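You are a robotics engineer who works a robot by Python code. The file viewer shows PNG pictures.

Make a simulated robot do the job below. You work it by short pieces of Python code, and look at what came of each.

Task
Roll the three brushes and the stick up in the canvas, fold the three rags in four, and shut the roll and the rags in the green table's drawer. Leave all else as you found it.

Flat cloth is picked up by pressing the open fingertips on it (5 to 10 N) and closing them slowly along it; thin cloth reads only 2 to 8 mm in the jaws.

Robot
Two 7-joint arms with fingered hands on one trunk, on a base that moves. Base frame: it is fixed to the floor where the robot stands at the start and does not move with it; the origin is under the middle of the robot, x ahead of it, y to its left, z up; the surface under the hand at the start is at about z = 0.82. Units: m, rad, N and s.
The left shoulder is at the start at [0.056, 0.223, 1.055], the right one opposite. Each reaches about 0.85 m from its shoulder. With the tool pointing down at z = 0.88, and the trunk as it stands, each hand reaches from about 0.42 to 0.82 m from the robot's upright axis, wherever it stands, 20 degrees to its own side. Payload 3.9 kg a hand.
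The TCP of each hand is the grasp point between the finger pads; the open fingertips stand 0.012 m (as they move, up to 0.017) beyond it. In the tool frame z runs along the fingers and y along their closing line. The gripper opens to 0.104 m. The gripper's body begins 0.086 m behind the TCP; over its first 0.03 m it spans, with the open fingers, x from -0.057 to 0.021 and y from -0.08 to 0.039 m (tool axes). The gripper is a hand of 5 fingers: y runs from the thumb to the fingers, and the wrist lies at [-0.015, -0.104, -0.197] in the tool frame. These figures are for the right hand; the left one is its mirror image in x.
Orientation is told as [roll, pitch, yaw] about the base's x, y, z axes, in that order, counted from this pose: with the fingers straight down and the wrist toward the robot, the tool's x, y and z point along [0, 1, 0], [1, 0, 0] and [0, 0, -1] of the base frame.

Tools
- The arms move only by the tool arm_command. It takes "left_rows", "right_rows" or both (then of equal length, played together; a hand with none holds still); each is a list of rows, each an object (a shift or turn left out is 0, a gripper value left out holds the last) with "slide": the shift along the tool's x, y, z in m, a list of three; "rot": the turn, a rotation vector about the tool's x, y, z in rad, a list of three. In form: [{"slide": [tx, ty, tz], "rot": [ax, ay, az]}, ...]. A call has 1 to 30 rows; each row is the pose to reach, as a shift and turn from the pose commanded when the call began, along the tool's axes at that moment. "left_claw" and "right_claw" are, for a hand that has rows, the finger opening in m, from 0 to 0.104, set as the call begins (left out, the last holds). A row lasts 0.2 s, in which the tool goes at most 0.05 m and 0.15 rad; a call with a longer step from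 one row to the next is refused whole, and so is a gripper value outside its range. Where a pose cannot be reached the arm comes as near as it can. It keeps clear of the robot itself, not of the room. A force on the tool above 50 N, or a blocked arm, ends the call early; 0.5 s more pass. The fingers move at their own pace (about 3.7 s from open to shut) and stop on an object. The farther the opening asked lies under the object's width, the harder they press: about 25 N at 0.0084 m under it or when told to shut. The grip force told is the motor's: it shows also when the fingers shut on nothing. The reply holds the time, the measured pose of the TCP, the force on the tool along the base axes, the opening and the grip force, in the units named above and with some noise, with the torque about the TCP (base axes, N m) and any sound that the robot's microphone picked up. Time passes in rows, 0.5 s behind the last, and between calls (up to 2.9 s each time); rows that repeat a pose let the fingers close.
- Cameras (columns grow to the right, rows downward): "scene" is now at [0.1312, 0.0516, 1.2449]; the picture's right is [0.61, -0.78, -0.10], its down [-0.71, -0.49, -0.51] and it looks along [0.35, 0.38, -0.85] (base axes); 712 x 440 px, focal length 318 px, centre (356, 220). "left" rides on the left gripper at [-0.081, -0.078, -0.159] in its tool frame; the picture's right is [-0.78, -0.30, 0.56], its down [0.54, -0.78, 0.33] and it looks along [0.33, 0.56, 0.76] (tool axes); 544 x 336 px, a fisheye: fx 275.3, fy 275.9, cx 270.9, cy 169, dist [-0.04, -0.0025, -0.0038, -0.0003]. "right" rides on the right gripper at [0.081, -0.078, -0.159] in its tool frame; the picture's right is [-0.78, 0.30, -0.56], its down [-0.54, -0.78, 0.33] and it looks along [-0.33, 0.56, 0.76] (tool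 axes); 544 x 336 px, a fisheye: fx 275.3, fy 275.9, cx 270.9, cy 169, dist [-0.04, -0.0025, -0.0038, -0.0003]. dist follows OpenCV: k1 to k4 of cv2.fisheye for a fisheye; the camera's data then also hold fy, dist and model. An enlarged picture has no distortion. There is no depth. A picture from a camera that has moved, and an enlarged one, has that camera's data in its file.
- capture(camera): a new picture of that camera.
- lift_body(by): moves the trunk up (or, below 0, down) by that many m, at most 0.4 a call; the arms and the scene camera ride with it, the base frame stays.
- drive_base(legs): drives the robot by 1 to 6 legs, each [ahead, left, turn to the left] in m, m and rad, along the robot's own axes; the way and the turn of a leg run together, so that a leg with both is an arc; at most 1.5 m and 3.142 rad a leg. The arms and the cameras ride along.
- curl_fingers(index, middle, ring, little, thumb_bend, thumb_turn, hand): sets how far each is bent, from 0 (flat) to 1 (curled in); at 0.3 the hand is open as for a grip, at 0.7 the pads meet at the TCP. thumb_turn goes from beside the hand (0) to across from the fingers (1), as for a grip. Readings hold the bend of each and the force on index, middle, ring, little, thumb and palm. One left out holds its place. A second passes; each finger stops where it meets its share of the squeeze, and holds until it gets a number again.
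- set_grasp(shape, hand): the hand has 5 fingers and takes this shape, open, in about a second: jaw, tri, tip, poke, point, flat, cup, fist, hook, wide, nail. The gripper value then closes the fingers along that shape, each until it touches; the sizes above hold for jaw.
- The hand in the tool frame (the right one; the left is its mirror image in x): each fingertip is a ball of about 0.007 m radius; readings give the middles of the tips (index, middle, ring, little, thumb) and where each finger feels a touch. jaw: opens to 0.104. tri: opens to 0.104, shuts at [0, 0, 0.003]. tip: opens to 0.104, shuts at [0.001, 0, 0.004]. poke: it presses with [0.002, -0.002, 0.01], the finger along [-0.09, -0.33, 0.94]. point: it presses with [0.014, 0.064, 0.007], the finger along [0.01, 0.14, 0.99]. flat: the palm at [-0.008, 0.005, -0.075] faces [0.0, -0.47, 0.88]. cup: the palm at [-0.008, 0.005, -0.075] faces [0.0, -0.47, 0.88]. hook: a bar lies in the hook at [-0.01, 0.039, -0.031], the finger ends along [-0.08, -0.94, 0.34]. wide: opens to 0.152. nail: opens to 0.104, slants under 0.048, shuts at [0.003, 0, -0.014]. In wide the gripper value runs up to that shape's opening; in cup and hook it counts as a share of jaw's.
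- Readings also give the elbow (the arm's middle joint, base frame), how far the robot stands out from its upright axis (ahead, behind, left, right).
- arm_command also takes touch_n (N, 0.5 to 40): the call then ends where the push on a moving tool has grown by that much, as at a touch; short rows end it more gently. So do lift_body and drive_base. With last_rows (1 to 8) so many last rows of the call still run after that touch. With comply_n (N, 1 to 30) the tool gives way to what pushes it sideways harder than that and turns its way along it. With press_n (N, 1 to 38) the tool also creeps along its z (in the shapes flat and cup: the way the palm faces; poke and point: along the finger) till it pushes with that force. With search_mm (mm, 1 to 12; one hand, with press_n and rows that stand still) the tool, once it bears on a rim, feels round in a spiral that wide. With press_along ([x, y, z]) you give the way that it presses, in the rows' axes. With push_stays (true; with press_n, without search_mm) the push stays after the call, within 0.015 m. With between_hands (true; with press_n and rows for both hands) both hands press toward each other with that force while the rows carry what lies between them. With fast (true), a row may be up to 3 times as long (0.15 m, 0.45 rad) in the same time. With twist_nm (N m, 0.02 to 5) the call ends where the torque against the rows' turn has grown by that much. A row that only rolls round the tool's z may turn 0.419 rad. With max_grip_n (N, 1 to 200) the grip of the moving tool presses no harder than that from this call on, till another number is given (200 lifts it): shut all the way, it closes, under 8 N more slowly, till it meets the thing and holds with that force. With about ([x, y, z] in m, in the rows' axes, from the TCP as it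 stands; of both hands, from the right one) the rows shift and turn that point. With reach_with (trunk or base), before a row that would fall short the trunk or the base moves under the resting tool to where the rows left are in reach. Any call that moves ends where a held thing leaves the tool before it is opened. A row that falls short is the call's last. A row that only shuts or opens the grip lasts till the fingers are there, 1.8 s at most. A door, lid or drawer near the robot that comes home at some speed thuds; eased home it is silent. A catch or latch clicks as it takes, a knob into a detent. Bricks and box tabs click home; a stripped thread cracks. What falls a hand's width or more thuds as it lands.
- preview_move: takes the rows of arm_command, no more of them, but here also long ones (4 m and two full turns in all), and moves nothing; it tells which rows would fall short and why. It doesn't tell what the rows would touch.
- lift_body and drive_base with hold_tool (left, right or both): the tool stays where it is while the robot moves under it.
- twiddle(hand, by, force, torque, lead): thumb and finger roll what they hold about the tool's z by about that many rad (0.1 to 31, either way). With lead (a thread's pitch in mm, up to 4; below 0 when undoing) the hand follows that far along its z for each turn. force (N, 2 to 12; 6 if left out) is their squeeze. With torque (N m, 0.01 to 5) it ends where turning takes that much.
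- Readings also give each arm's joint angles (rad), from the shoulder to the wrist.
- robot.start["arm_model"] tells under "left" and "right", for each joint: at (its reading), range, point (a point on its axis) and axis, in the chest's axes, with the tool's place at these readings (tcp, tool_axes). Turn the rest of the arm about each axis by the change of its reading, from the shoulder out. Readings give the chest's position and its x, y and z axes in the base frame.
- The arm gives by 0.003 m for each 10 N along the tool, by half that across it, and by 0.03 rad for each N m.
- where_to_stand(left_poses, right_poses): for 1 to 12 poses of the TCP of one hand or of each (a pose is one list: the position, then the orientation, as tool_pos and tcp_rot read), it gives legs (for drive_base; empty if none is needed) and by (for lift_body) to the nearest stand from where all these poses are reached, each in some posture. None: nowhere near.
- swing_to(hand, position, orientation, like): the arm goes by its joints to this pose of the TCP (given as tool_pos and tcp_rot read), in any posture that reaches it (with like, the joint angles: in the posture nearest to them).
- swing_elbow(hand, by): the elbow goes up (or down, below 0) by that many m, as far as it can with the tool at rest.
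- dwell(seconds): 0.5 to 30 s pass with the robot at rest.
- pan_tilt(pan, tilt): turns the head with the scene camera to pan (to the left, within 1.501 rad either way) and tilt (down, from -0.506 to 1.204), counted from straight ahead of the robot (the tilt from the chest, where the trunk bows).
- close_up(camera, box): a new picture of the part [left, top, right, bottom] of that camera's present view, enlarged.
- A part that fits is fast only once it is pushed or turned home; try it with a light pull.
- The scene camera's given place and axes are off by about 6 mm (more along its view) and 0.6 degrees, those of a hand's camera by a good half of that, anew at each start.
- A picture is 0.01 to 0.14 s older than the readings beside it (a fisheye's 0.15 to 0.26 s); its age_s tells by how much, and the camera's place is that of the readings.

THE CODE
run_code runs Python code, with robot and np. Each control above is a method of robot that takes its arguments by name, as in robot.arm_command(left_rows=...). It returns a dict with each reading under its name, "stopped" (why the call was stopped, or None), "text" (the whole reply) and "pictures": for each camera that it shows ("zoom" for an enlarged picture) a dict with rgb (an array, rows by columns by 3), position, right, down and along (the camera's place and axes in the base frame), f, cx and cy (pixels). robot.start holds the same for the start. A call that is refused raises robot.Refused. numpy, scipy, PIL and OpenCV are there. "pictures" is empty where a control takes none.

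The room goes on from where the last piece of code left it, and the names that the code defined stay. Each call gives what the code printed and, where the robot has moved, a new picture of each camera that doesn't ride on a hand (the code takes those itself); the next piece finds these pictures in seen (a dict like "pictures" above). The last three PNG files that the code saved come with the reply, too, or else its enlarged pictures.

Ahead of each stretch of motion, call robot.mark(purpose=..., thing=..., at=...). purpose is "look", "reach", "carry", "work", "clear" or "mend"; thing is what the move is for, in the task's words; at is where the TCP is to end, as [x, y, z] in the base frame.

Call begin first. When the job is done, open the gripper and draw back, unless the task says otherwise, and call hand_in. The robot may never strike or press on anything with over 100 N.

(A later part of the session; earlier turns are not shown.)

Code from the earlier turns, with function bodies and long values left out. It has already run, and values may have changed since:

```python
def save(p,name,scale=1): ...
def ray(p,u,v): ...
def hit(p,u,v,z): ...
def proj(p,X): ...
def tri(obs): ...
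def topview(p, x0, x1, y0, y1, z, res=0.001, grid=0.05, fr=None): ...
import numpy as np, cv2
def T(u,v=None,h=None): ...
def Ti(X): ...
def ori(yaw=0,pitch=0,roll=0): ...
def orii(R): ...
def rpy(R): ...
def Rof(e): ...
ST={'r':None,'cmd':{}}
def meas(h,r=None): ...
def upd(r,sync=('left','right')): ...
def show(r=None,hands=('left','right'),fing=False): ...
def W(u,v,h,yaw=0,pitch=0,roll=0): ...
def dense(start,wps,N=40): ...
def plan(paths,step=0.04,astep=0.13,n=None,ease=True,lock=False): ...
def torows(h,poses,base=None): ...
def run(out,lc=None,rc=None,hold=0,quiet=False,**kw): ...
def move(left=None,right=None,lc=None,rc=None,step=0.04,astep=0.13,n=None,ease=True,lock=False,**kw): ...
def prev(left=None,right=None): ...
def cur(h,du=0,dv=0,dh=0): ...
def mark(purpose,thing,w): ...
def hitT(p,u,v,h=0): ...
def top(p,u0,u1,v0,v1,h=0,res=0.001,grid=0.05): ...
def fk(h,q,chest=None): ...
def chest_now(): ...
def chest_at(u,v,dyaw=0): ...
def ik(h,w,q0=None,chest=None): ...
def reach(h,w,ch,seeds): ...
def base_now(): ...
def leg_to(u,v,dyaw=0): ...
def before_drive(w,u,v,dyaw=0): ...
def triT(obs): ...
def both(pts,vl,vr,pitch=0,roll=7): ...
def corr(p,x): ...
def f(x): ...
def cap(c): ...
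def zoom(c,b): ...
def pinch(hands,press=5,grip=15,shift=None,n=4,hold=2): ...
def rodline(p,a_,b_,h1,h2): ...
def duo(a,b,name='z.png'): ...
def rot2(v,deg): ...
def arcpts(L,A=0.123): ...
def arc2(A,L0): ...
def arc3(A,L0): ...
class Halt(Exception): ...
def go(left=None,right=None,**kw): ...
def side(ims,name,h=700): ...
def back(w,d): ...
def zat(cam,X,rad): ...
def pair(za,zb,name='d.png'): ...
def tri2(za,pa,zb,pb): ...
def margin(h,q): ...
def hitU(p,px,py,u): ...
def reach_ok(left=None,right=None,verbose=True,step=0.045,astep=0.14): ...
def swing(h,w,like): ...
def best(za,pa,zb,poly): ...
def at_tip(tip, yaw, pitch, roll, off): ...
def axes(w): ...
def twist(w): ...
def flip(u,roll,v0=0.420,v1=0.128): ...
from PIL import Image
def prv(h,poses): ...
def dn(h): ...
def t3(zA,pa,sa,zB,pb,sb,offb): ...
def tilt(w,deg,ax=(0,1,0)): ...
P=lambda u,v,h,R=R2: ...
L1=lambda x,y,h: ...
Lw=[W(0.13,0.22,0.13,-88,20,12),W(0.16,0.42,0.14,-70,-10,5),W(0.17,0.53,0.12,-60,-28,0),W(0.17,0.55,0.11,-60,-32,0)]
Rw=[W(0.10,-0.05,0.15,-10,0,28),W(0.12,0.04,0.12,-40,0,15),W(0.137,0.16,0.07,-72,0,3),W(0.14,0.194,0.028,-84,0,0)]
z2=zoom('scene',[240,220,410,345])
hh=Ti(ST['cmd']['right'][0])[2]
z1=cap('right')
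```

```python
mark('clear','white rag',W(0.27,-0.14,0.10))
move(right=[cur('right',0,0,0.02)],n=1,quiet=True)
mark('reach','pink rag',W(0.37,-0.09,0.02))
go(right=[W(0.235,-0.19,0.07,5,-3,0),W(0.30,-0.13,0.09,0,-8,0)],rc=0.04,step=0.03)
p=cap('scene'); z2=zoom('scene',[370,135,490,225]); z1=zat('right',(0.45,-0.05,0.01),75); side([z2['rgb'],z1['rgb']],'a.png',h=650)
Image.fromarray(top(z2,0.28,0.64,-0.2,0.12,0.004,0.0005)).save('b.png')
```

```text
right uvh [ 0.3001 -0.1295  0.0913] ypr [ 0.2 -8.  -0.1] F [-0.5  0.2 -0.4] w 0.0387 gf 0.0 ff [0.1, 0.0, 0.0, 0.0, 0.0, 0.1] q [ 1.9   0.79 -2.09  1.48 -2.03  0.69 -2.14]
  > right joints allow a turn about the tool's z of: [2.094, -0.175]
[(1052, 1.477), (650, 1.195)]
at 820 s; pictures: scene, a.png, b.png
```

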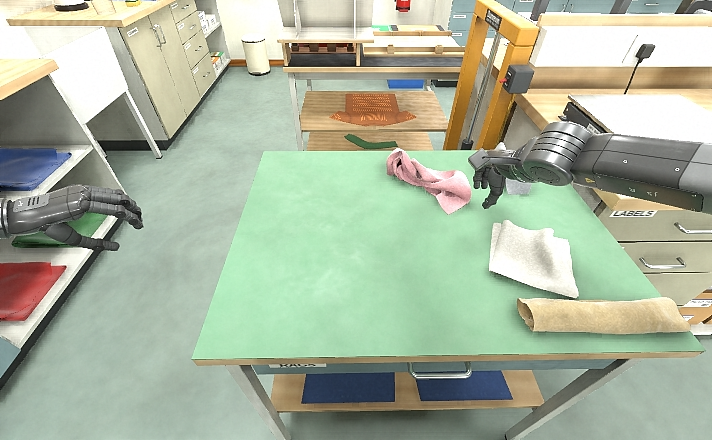

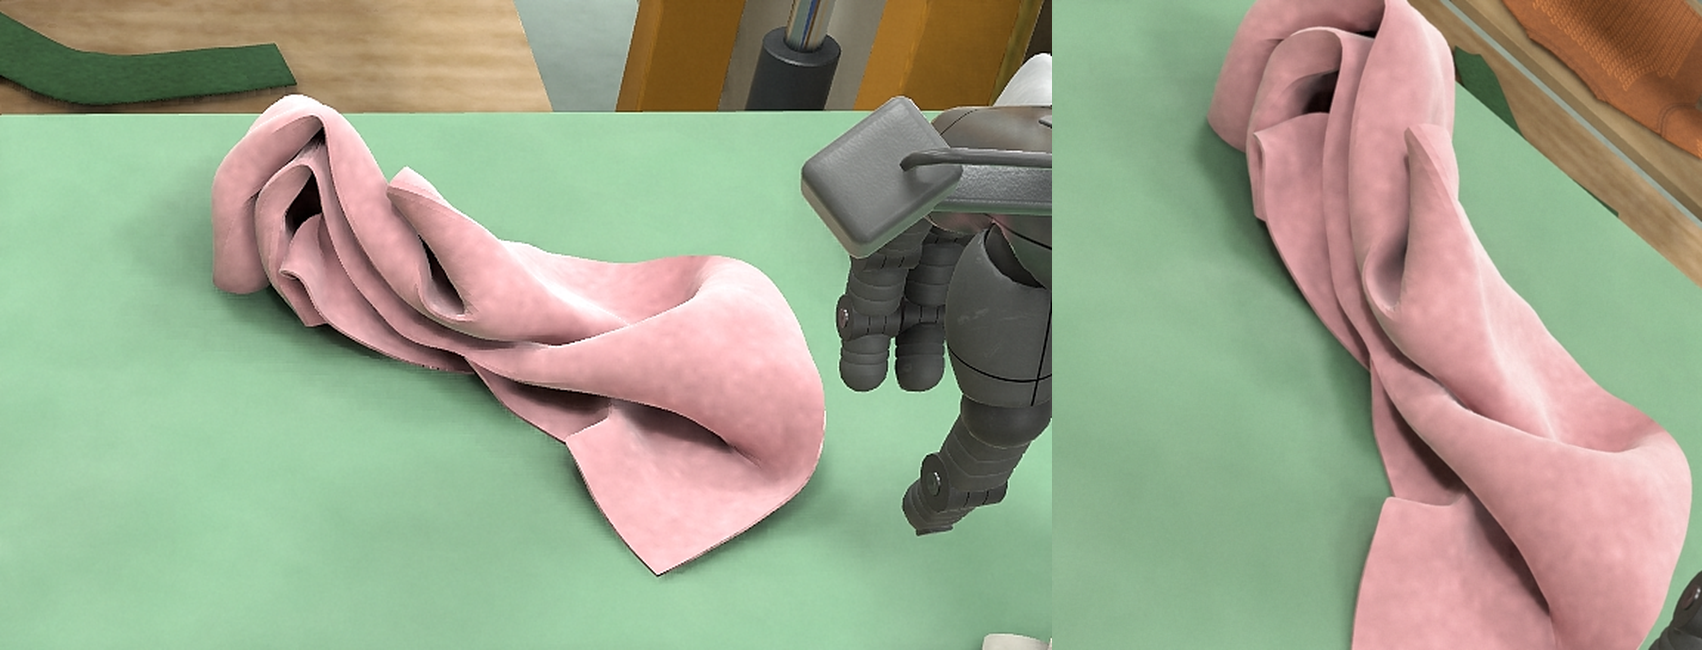

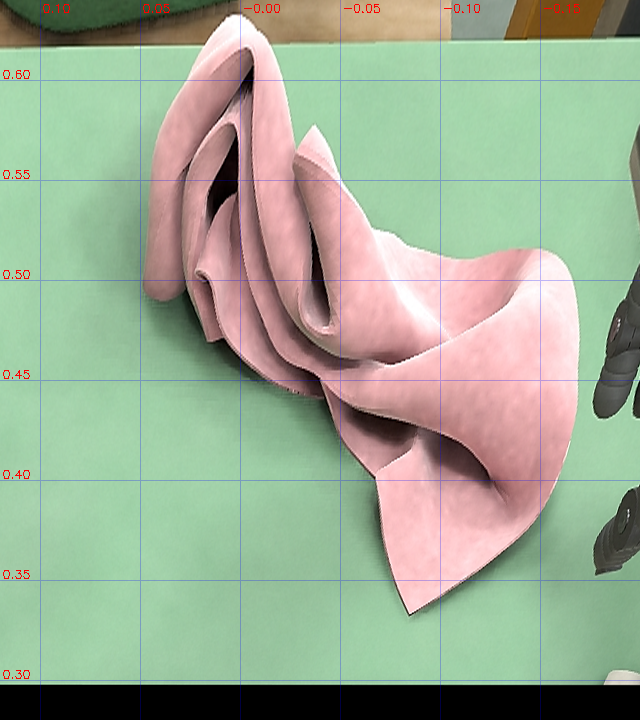

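```python
Rd=[W(0.30,-0.055,0.012,-8,0,0),W(0.21,0.06,0.012,-22,0,0),W(0.16,0.22,0.012,-32,0,0),W(0.14,0.388,0.012,-36,0,0)]
print(prv('right',[W(0.376,-0.10,0.014,4,0,0)]+Rd)[:500])
go(right=[W(0.355,-0.108,0.055,3,-3,0),W(0.375,-0.10,0.026,4,0,0)],rc=0.0,step=0.02,hold=3,max_grip_n=5)
z1=zat('right',(0.37,-0.10,0.0),75); z2=zoom('scene',[410,160,500,230]); side([z2['rgb'],z1['rgb']],'a.png',h=600)
show(hands=['right'],fing=True)
```

```text
right hand would fall short: row 5 (row 5: joint 2 at its end (1 is at the shoulder); short by 0.068 m and 0.035 rad; no clear posture reaches the last pose from here; it does with the base 0.071 m ahead and 0.071 to the left; it does with the tool turned by [0.506, 0.157, 0.0] rad about the base axes; with reach_with the robot looks for a place from which the rows are in reach)
right fingertips at the last pose, as now bent (base frame): [[0.455, 0.75, 0.829], [0.447, 0.735, 0.829], [0.441, 0.7
right uvh [ 0.3756 -0.0999  0.0258] ypr [ 3.7 -0.1  0.3] F [-0.4 -0.  -0.8] w 0.0 gf 5.2 ff [0.0, 0.0, 0.0, 0.0, 0.1, 0.1] q [ 1.64  0.44 -1.95  0.8  -1.54  0.67 -2.76]
  > right joints allow a turn about the tool's z of: [1.047, 0.0]
[(971, 1.364), (600, 1.103)]
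right uvh [ 0.3756 -0.0999  0.0258] ypr [ 3.7 -0.1  0.3] F [-0.4 -0.  -0.8] w 0.0 gf 5.2 ff [0.0, 0.0, 0.0, 0.0, 0.1, 0.1] q [ 1.64  0.44 -1.95  0.8  -1.54  0.67 -2.76]
  tips [[0.3776, -0.0917, 0.021], [0.3771, -0.111, 0.0215], [0.3779, -0.1276, 0.025], [0.3804, -0.1434, 0.038], [0.3702, -0.1009, 0.0211]] bend [0.7, 0.71, 0.72, 0.72, 0.7, 1.0]
  > right joints allow a turn about the tool's z of: [1.047, 0.0]
at 824 s; pictures: scene, a.png
```

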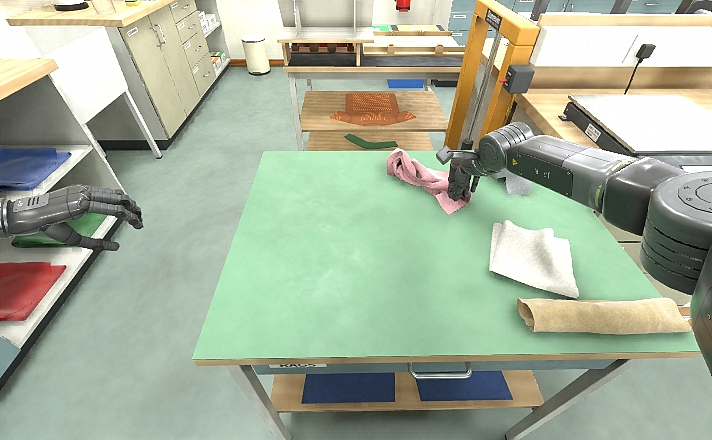

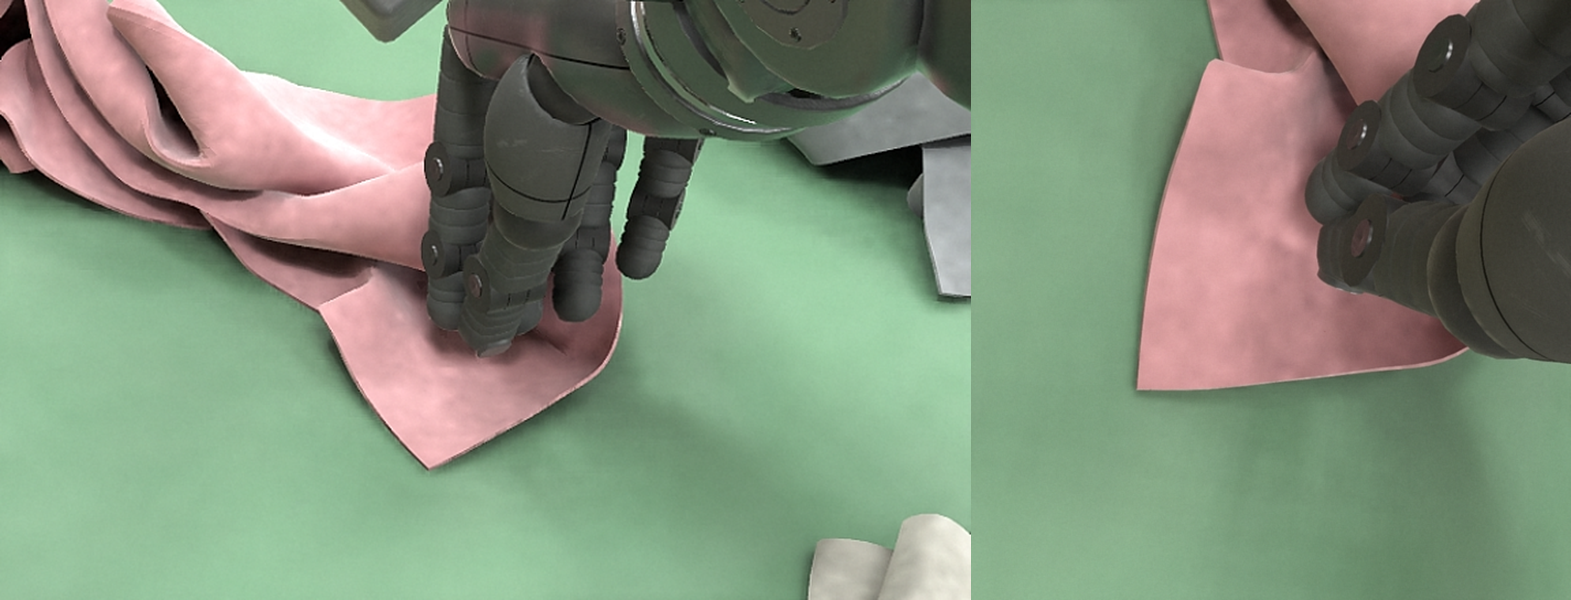

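```python
for u,yaw,roll in [(0.06,-30,0),(0.06,-20,0),(0.06,-30,8),(0.09,-25,8),(0.09,-15,8),(0.12,-15,8),(0.12,-5,8),(0.05,-36,8),(0.09,-25,14),(0.12,-25,14)]:
    t=prv('right',[W(0.376,-0.10,0.014,4,0,0),W(0.21,0.06,0.012,-15,0,0),W(u+0.03,0.22,0.012,yaw,0,roll/2),W(u,0.392,0.012,yaw,0,roll)])
    print(u,yaw,roll,t.split('\n')[0][:130])
```

```text
0.06 -30 0 right hand would fall short: row 4 (row 4: joint 2 at its end (1 is at the shoulder); short by 0.051 m and 0.0 rad; no clear postu
0.06 -20 0 right hand would fall short: row 4 (row 4: joint 2 at its end (1 is at the shoulder); short by 0.033 m and 0.0 rad; no clear postu
0.06 -30 8 right hand would fall short: row 4 (row 4: joint 2 at its end (1 is at the shoulder); short by 0.029 m and 0.017 rad; no clear pos
0.09 -25 8 right hand would fall short: row 4 (row 4: joint 2 at its end (1 is at the shoulder); short by 0.018 m and 0.0 rad; no clear postu
0.09 -15 8 every row is in reach
0.12 -15 8 every row is in reach
0.12 -5 8 every row is in reach
0.05 -36 8 right hand would fall short: row 4 (row 4: joint 2 at its end (1 is at the shoulder); short by 0.041 m and 0.017 rad; no clear pos
0.09 -25 14 every row is in reach
0.12 -25 14 every row is in reach
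at 829 s; pictures: scene
```

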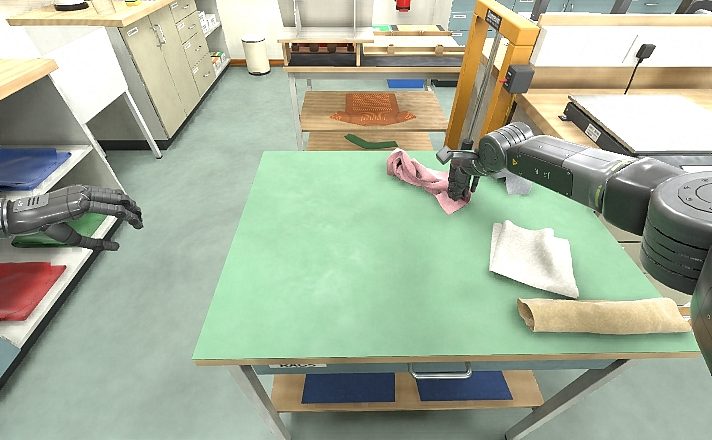

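```python
mark('carry','pink rag',W(0.12,0.388,0.013))
move(right=[W(0.375,-0.10,0.0135,4,0,0)],n=2,quiet=True)
move(right=[cur('right',0,0,-0.0001)],n=1,hold=2,press_n=4)
hh=Ti(ST['cmd']['right'][0])[2]; print(hh)
go(right=[W(0.30,-0.055,hh,-6,0,0),W(0.21,0.06,hh,-18,0,2),W(0.15,0.21,hh+0.001,-25,0,7),W(0.125,0.33,hh+0.0015,-26,0,12)],step=0.03,astep=0.1,press_n=4)
z1=cap('right'); save(z1,'a.png',1.6)
```

```text
right uvh [ 0.375  -0.1004  0.0127] ypr [ 4.1 -0.2 -0.3] F [-1.9 -0.4  6. ] w 0.0 gf 4.7 ff [0.0, 0.0, 0.1, 0.1, 0.1, 0.0] q [ 1.61  0.43 -1.94  0.78 -1.54  0.65 -2.77]
  > right joints allow a turn about the tool's z of: [1.047, 0.0]
0.010899406366012276
right uvh [0.1246 0.3302 0.0145] ypr [-26.1   0.3  12.1] F [-0.5 -0.3 -0.4] w 0.0 gf 3.2 ff [0.0, 0.1, 0.0, 0.0, 0.1, 0.0] q [ 1.64 -0.27 -1.9   1.35 -2.17  1.44 -0.86]
  > right joints allow a turn about the tool's z of: [0.524, -2.618]
at 836 s; pictures: scene, a.png
```

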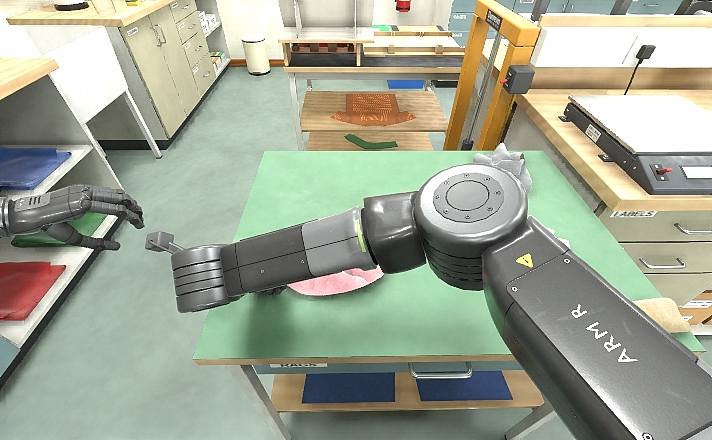

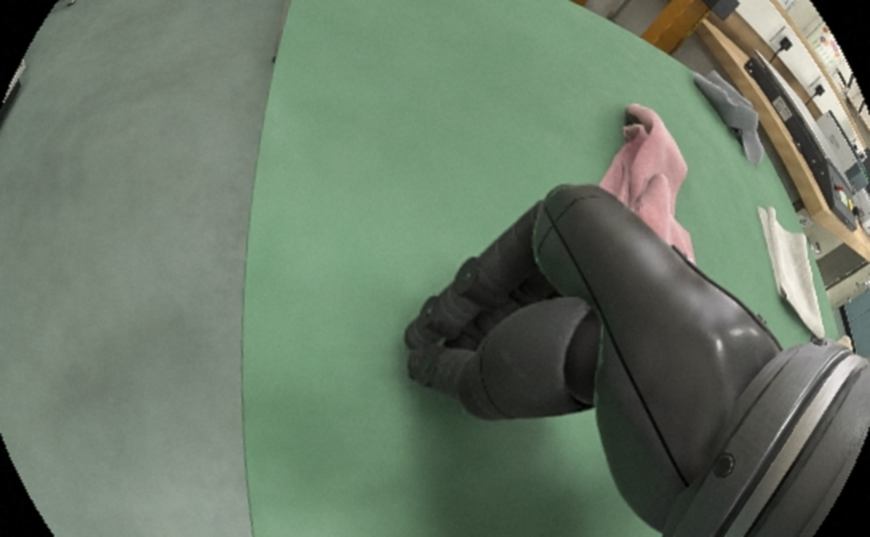

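```python
zl=cap('left'); z1=zat('left',(0.16,0.22,0.0),60); z2=zoom('scene',[250,230,400,320]); side([z2['rgb'],z1['rgb']],'a.png',h=600); save(zl,'b.png',1.6)
```

```text
[(971, 1.364), (600, 1.103)]
at 838 s; pictures: a.png, b.png
```

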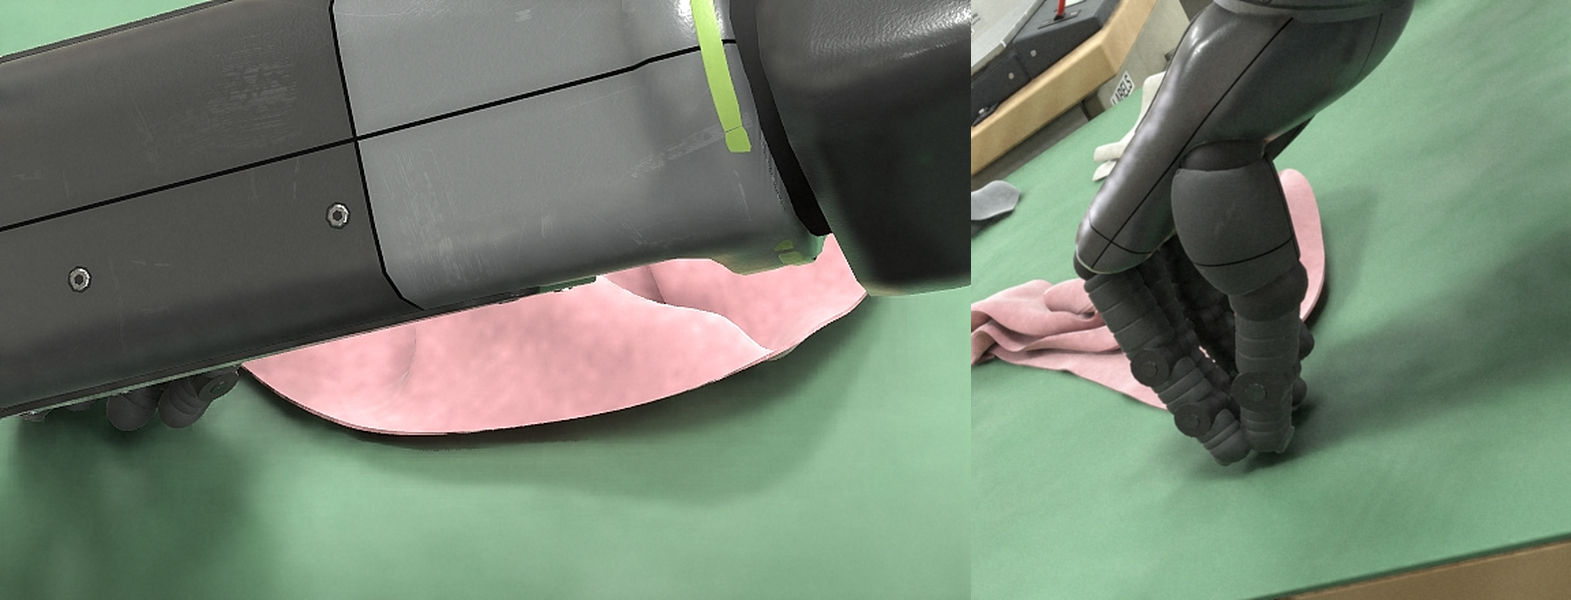

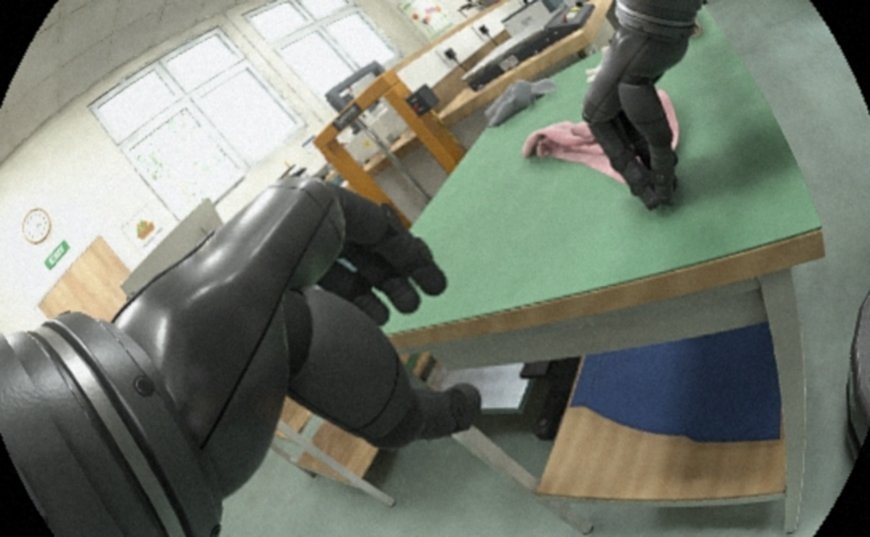

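```python
mark('mend','pink rag',W(0.14,0.25,0.015))
go(right=[W(0.125,0.32,0.04,-22,0,13),W(0.135,0.255,0.05,-15,0,14)],step=0.03)
z1=zat('right',(0.145,0.27,0.0),75); z2=zat('left',(0.145,0.26,0.0),45); side([z1['rgb'],z2['rgb']],'a.png',h=600)
Image.fromarray(top(cap('right'),0.06,0.36,0.1,0.42,0.002,0.0005)).save('b.png')
```

```text
right uvh [0.134  0.255  0.0501] ypr [-14.8   0.1  14. ] F [-0.3 -0.3 -0.5] w 0.0 gf 2.9 ff [0.0, 0.0, 0.1, 0.0, 0.1, 0.0] q [ 1.59  0.08 -1.74  1.7  -2.34  1.44 -1.08]
  > right joints allow a turn about the tool's z of: [5.236, -1.571]
[(600, 1.103), (600, 1.103)]
at 839 s; pictures: scene, a.png, b.png
```

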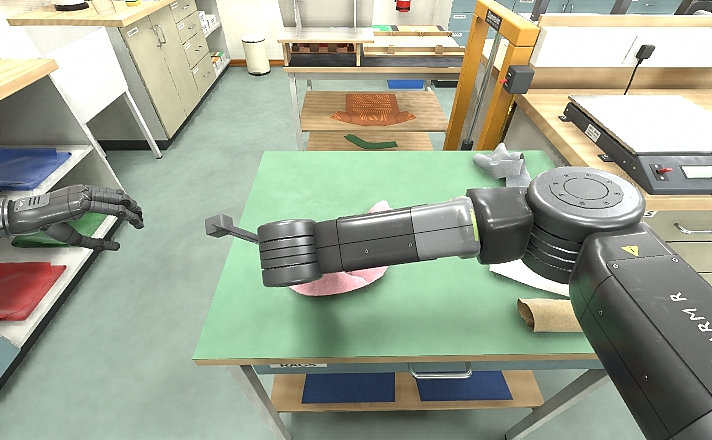

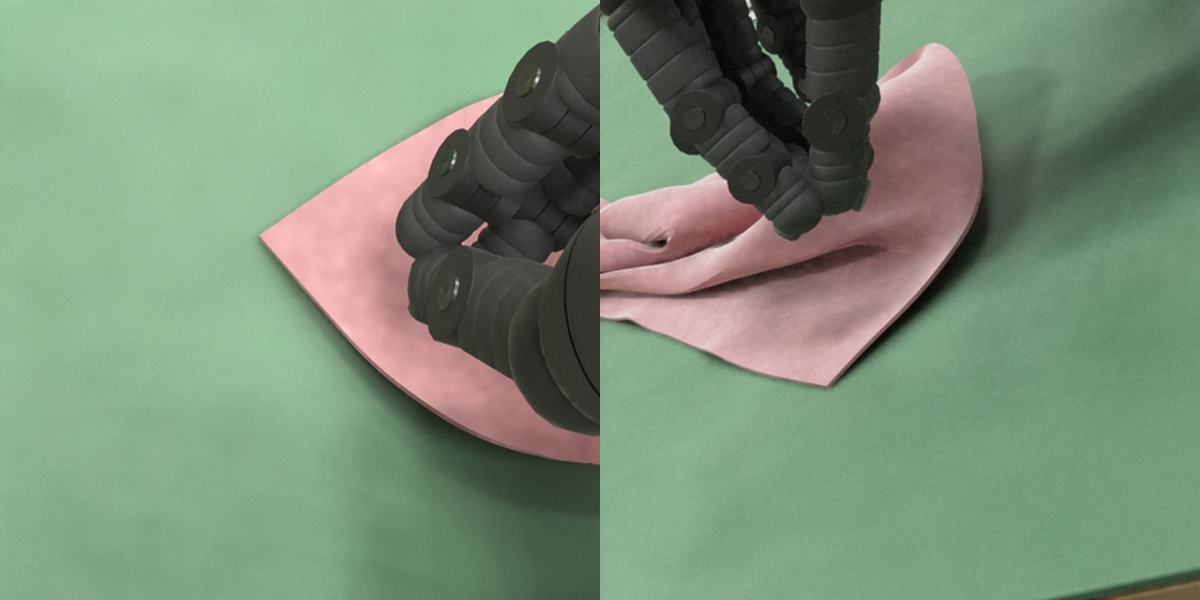

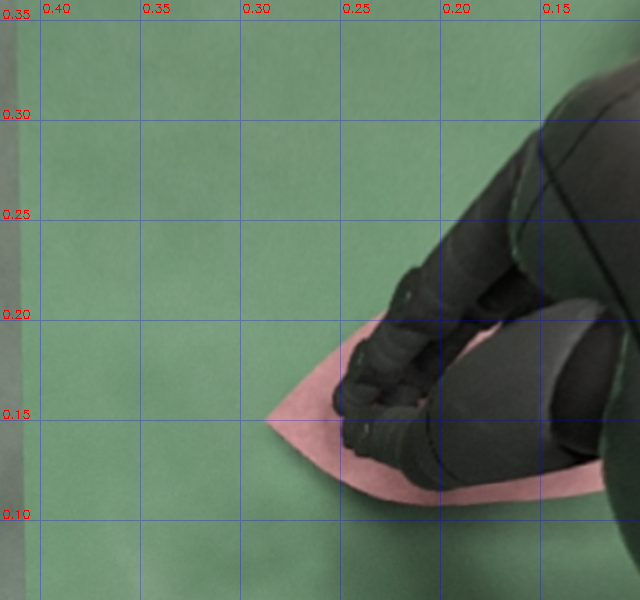

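```python
O2=(-12,0,12)
print(prv('right',[W(0.148,0.255,0.013,*O2),W(0.132,0.398,0.013,*O2)]).split('\n')[0])
move(right=[W(0.147,0.255,0.0155,*O2)],n=3,quiet=True)
move(right=[cur('right',0,0,-0.0001)],n=1,hold=3,press_n=4,press_along=dn('right'))
hh=Ti(ST['cmd']['right'][0])[2]; print(hh)
mark('carry','pink rag',W(0.132,0.398,0.013))
go(right=[W(0.132,0.398,hh,*O2)],step=0.02,press_n=4,press_along=dn('right'))
z1=zat('right',(0.135,0.41,0.0),75); z2=zat('left',(0.135,0.40,0.0),55); side([z1['rgb'],z2['rgb']],'a.png',h=600)
```

```text
every row is in reach
right uvh [0.1482 0.2547 0.0149] ypr [-12.   -0.3  12.2] F [ 0.1 -0.2  3.6] w 0.0 gf 4.7 ff [0.1, 0.0, 0.0, 0.1, 0.1, 0.1] q [ 1.55  0.07 -1.79  1.61 -2.38  1.35 -1.14]
  > right joints allow a turn about the tool's z of: [1.571, -1.396]
0.013838269948134752
right uvh [0.1323 0.3974 0.0145] ypr [-12.1  -0.3  11.8] F [-0.3 -1.9  4.6] w 0.0 gf 4.5 ff [0.0, 0.0, 0.1, 0.1, 0.0, 0.0] q [ 1.5  -0.38 -1.77  1.12 -2.32  1.35 -1.21]
  > right joints allow a turn about the tool's z of: [0.0, -1.222]
[(600, 1.103), (600, 1.103)]
at 847 s; pictures: scene, a.png
```

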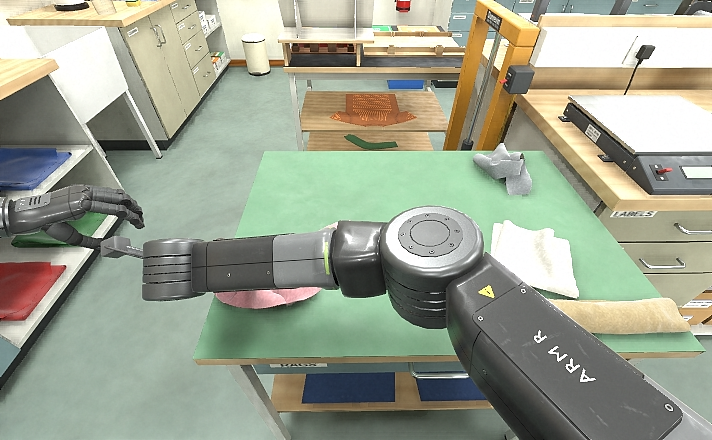

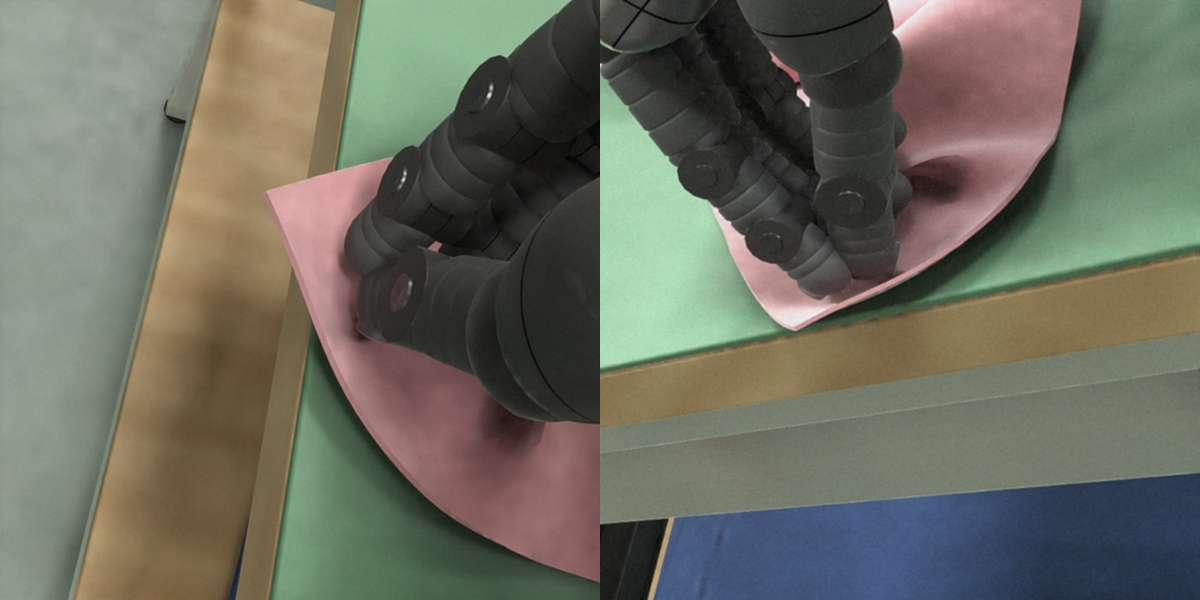

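```python
print(triT([(z1,265/1.103,190/1.103),(z2,195/1.103,330/1.103)]))
for px in [(265,190),(338,171),(390,157),(305,300),(350,405),(430,505)]: print(px,np.round(hitT(z1,px[0]/1.103,px[1]/1.103,0.006),4))
for px in [(338,171),(306,340),(272,595)]: print('table',np.round(hitT(z1,px[0]/1.103,px[1]/1.103,0.0),4))
```

```text
(array([0.1402, 0.4277, 0.0182]), [0.0012, 0.0012])
(265, 190) [0.147  0.4255 0.006 ]
(338, 171) [0.1556 0.4109 0.006 ]
(390, 157) [0.1623 0.3997 0.006 ]
(305, 300) [0.1265 0.4133 0.006 ]
(350, 405) [0.1084 0.4012 0.006 ]
(430, 505) [0.0934 0.3828 0.006 ]
table [0.1586 0.4092 0.    ]
table [0.1205 0.4102 0.    ]
table [0.0751 0.4089 0.    ]
at 847 s; pictures: none, as the robot has not moved
```

```python
CO=(-88,-46,10)
move(right=[cur('right',0,-0.004,0.025)],n=1,quiet=True)
mark('reach','pink rag',W(0.141,0.4155,0.008))
Rw=[W(0.14,0.30,0.10,-10,0,25),W(0.16,0.13,0.15,-10,0,45),W(0.17,0.03,0.18,-10,0,55)]
Lw=[W(0.165,0.54,0.09,-68,-36,3),W(0.15,0.485,0.035,-82,-44,8),W(0.141,0.438,0.006,*CO)]
go(left=Lw,right=Rw,lock=True,rc=0.03,lc=0.045,step=0.035)
z1=zat('left',(0.14,0.42,0.0),75); z2=zat('scene',(0.14,0.41,0.0),45); side([z1['rgb'],z2['rgb']],'a.png',h=600)
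```

```text
left uvh [0.1405 0.4376 0.0058] ypr [-88.1 -45.6  10. ] F [-0.1  0.9  0.6] w 0.0447 gf 0.1 ff [0.0, 0.0, 0.1, 0.0, 0.0, 0.0] q [ 0.62  0.88 -0.58  1.09  2.5  -1.42 -1.86]
right uvh [0.169  0.0301 0.179 ] ypr [-10.   -0.1  55.2] F [-0.9 -0.4 -0.3] w 0.0291 gf 0.0 ff [0.0, 0.0, 0.1, 0.0, 0.1, 0.0] q [ 1.38  1.1  -1.36  2.07 -2.17  0.58 -1.42]
  > left joints allow a turn about the tool's z of: [1.396, -1.396]
  > right joints allow a turn about the tool's z of: [6.283, -2.793]
[(600, 1.103), (971, 1.364)]
at 854 s; pictures: scene, a.png
```

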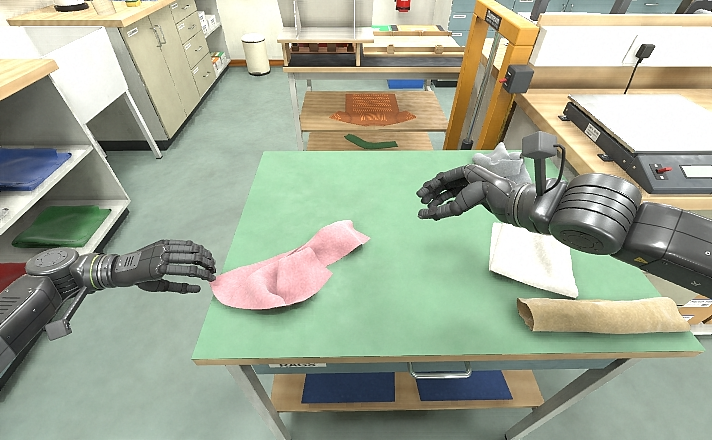

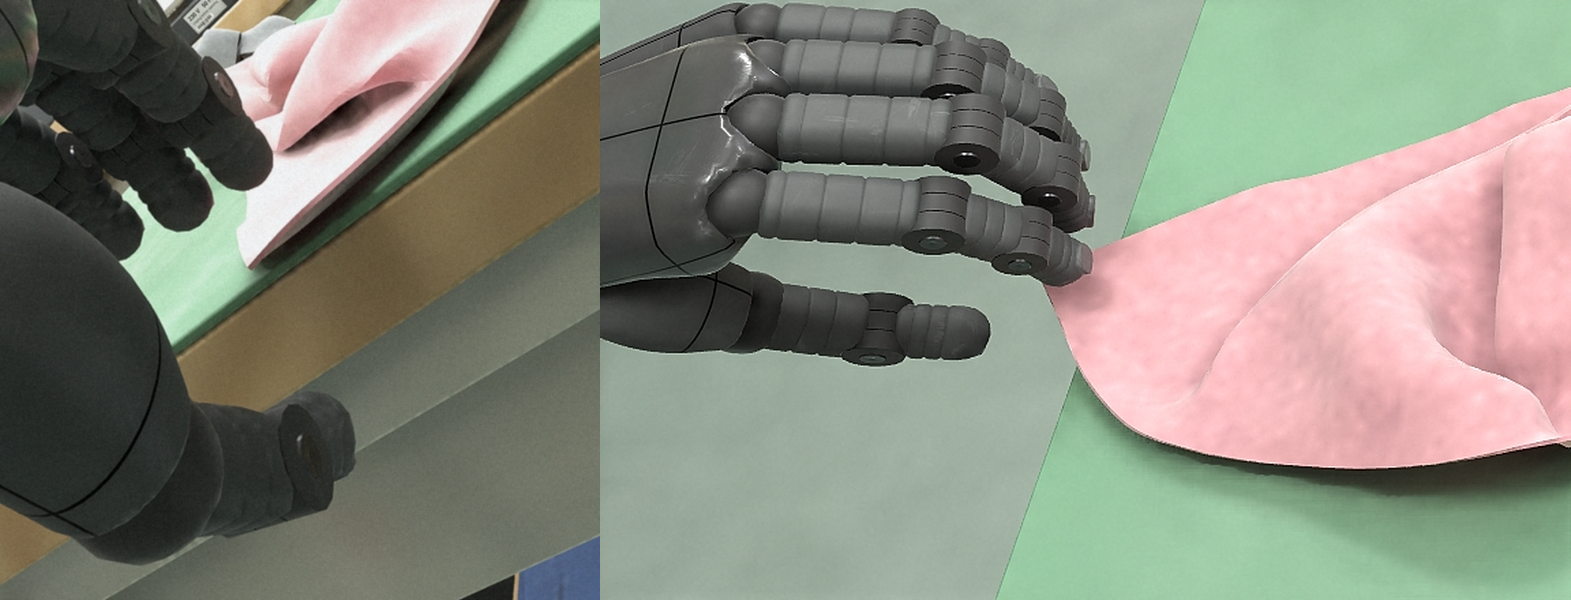

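```python
print(np.round(hitU(z1,250/1.103,268/1.103,0.142),4), np.round(hitT(z2,(1043-600)/1.364,285/1.364,0.003),4))
move(left=[W(0.139,0.4155,0.0075,*CO)],n=3,quiet=True)
move(left=[W(0.139,0.415,0.008,*CO)],n=1,lc=0.0,hold=7,max_grip_n=15)
z1=zat('left',(0.14,0.415,0.0),60); z2=zat('scene',(0.14,0.41,0.0),35); side([z1['rgb'],z2['rgb']],'a.png',h=600)
```

```text
[0.142  0.425  0.0086] [0.143  0.4226 0.003 ]
left uvh [0.139  0.415  0.0091] ypr [-87.5 -46.2   9.8] F [0.1 1.1 2.1] w 0.0 gf 1.1 ff [0.0, 0.1, 0.1, 0.0, 0.5, 0.0] q [ 0.6   0.89 -0.6   1.18  2.52 -1.33 -1.84]
  > left_touch: [-, -, -, -, [-0.0011, -0.0041, 0.008]]
  > left joints allow a turn about the tool's z of: [1.571, -1.396]
[(600, 1.103), (971, 1.364)]
at 857 s; pictures: scene, a.png
```

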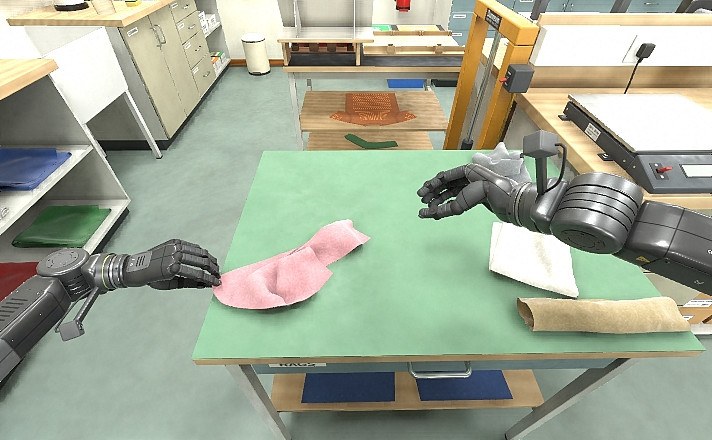

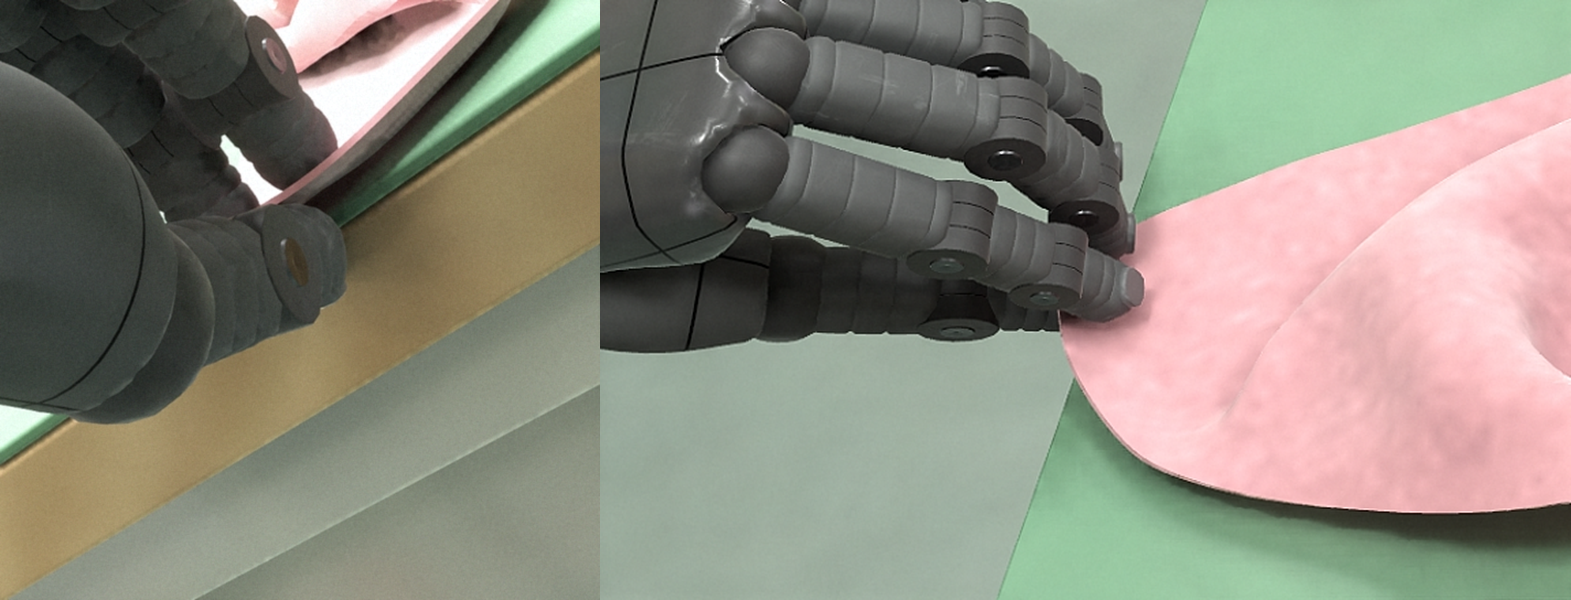

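```python
mark('work','pink rag',W(0.24,0.30,0.47))
go(left=[W(0.139,0.414,0.018,*CO),W(0.142,0.402,0.05,-80,-44,10)],step=0.012)
z1=zat('left',(0.142,0.40,0.045),60); z2=zat('scene',(0.142,0.40,0.04),35); side([z1['rgb'],z2['rgb']],'a.png',h=600)
```

```text
left uvh [0.1421 0.4023 0.0503] ypr [-79.8 -44.2   9.7] F [-0.   1.1  0.5] w 0.0 gf 14.6 ff [0.1, 0.1, 0.1, 0.0, 0.0, 0.0] q [ 0.5   0.98 -0.49  1.46  2.48 -1.08 -1.67]
  > left joints allow a turn about the tool's z of: [1.92, -1.047]
[(600, 1.103), (971, 1.364)]
at 859 s; pictures: scene, a.png
```

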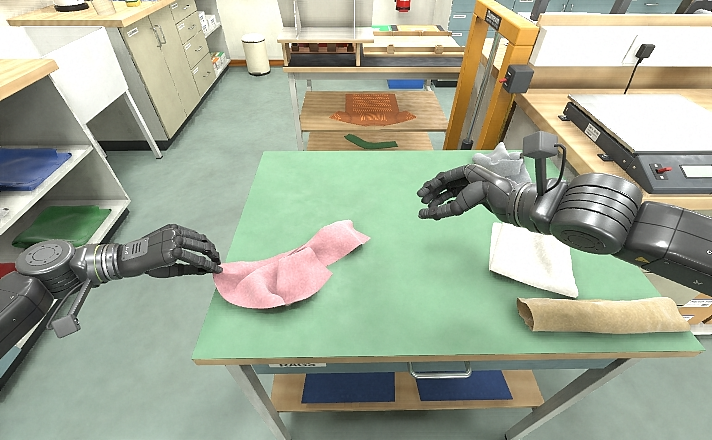

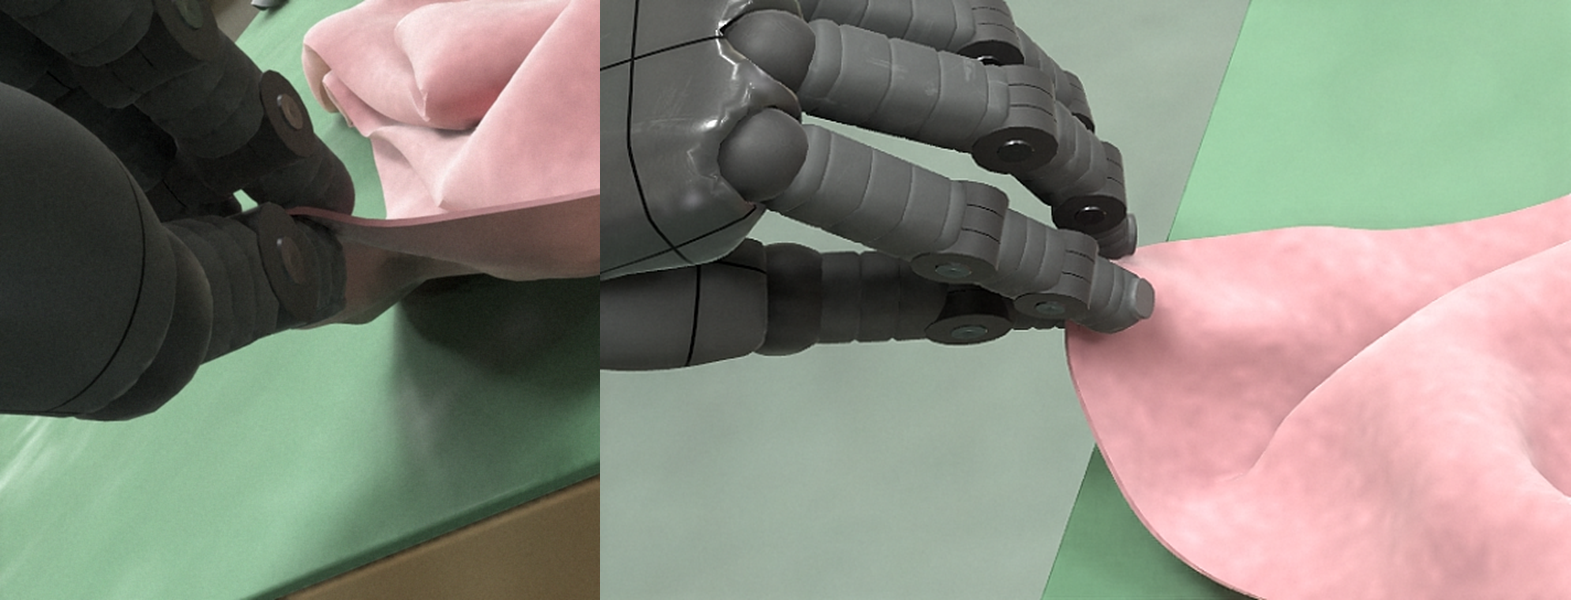

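```python
go(left=[W(0.16,0.365,0.16,-55,-42,10),W(0.20,0.32,0.32,-25,-42,12),W(0.24,0.30,0.485,0,-42,12)],step=0.03,hold=4)
p=cap('scene'); pr_=cap('right'); pl_=cap('left')
za=zoom('scene',[180,0,380,240]); side([za['rgb'],pr_['rgb']],'a.png',h=600); save(pl_,'b.png',1.3)
```

```text
left uvh [0.2389 0.2999 0.4845] ypr [  0.2 -42.1  11.9] F [-0.1  1.1 -0.3] w 0.0 gf 15.1 ff [0.0, 0.0, 0.0, 0.0, 0.0, 0.0] q [ 1.79  0.45 -0.91  1.75  0.42 -1.74  0.76]
  > left joints allow a turn about the tool's z of: [2.618, -0.524]
[(971, 1.364), (971, 1.786)]
at 867 s; pictures: scene, a.png, b.png
```

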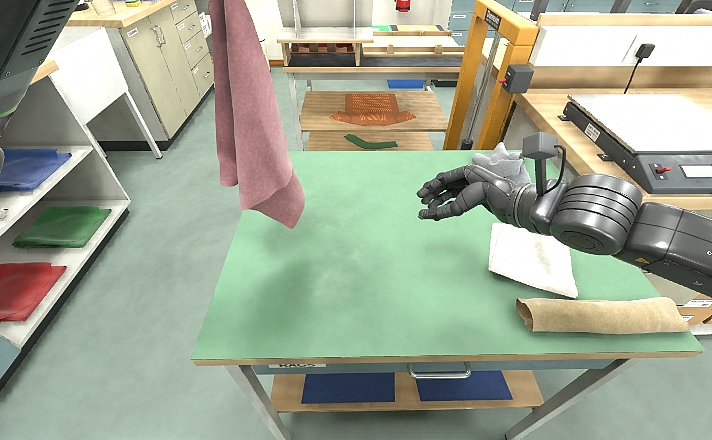

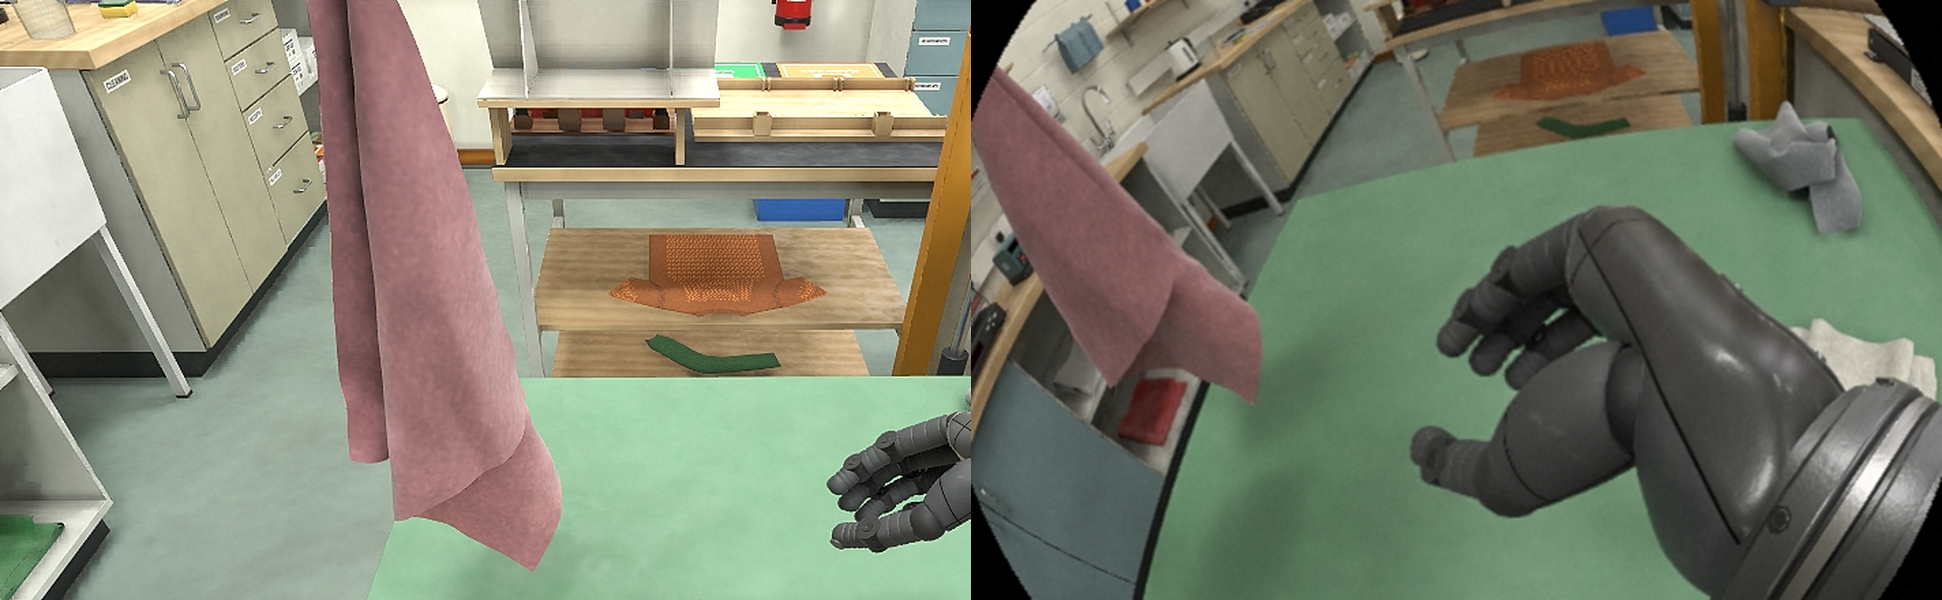

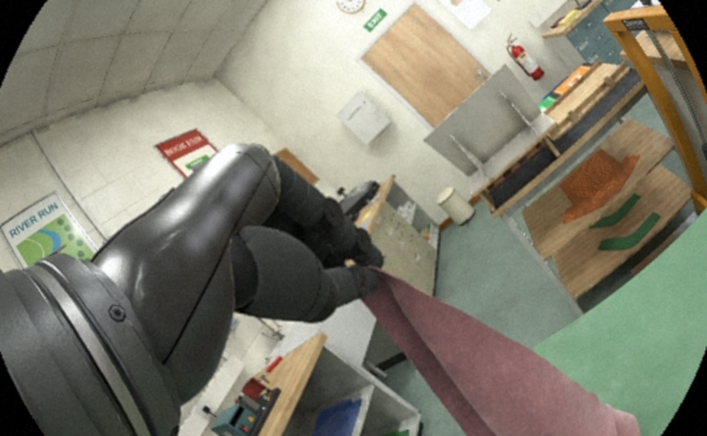

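```python
za2=zoom('scene',[205,130,325,240]); zb2=zoom('right',[30,110,180,240]); pair(za2,zb2)
zl=zat('left',(0.24,0.30,0.44),60); save(zl,'a.png',1.0)
```

```text
offset 712
at 867 s; pictures: d.png, a.png
```

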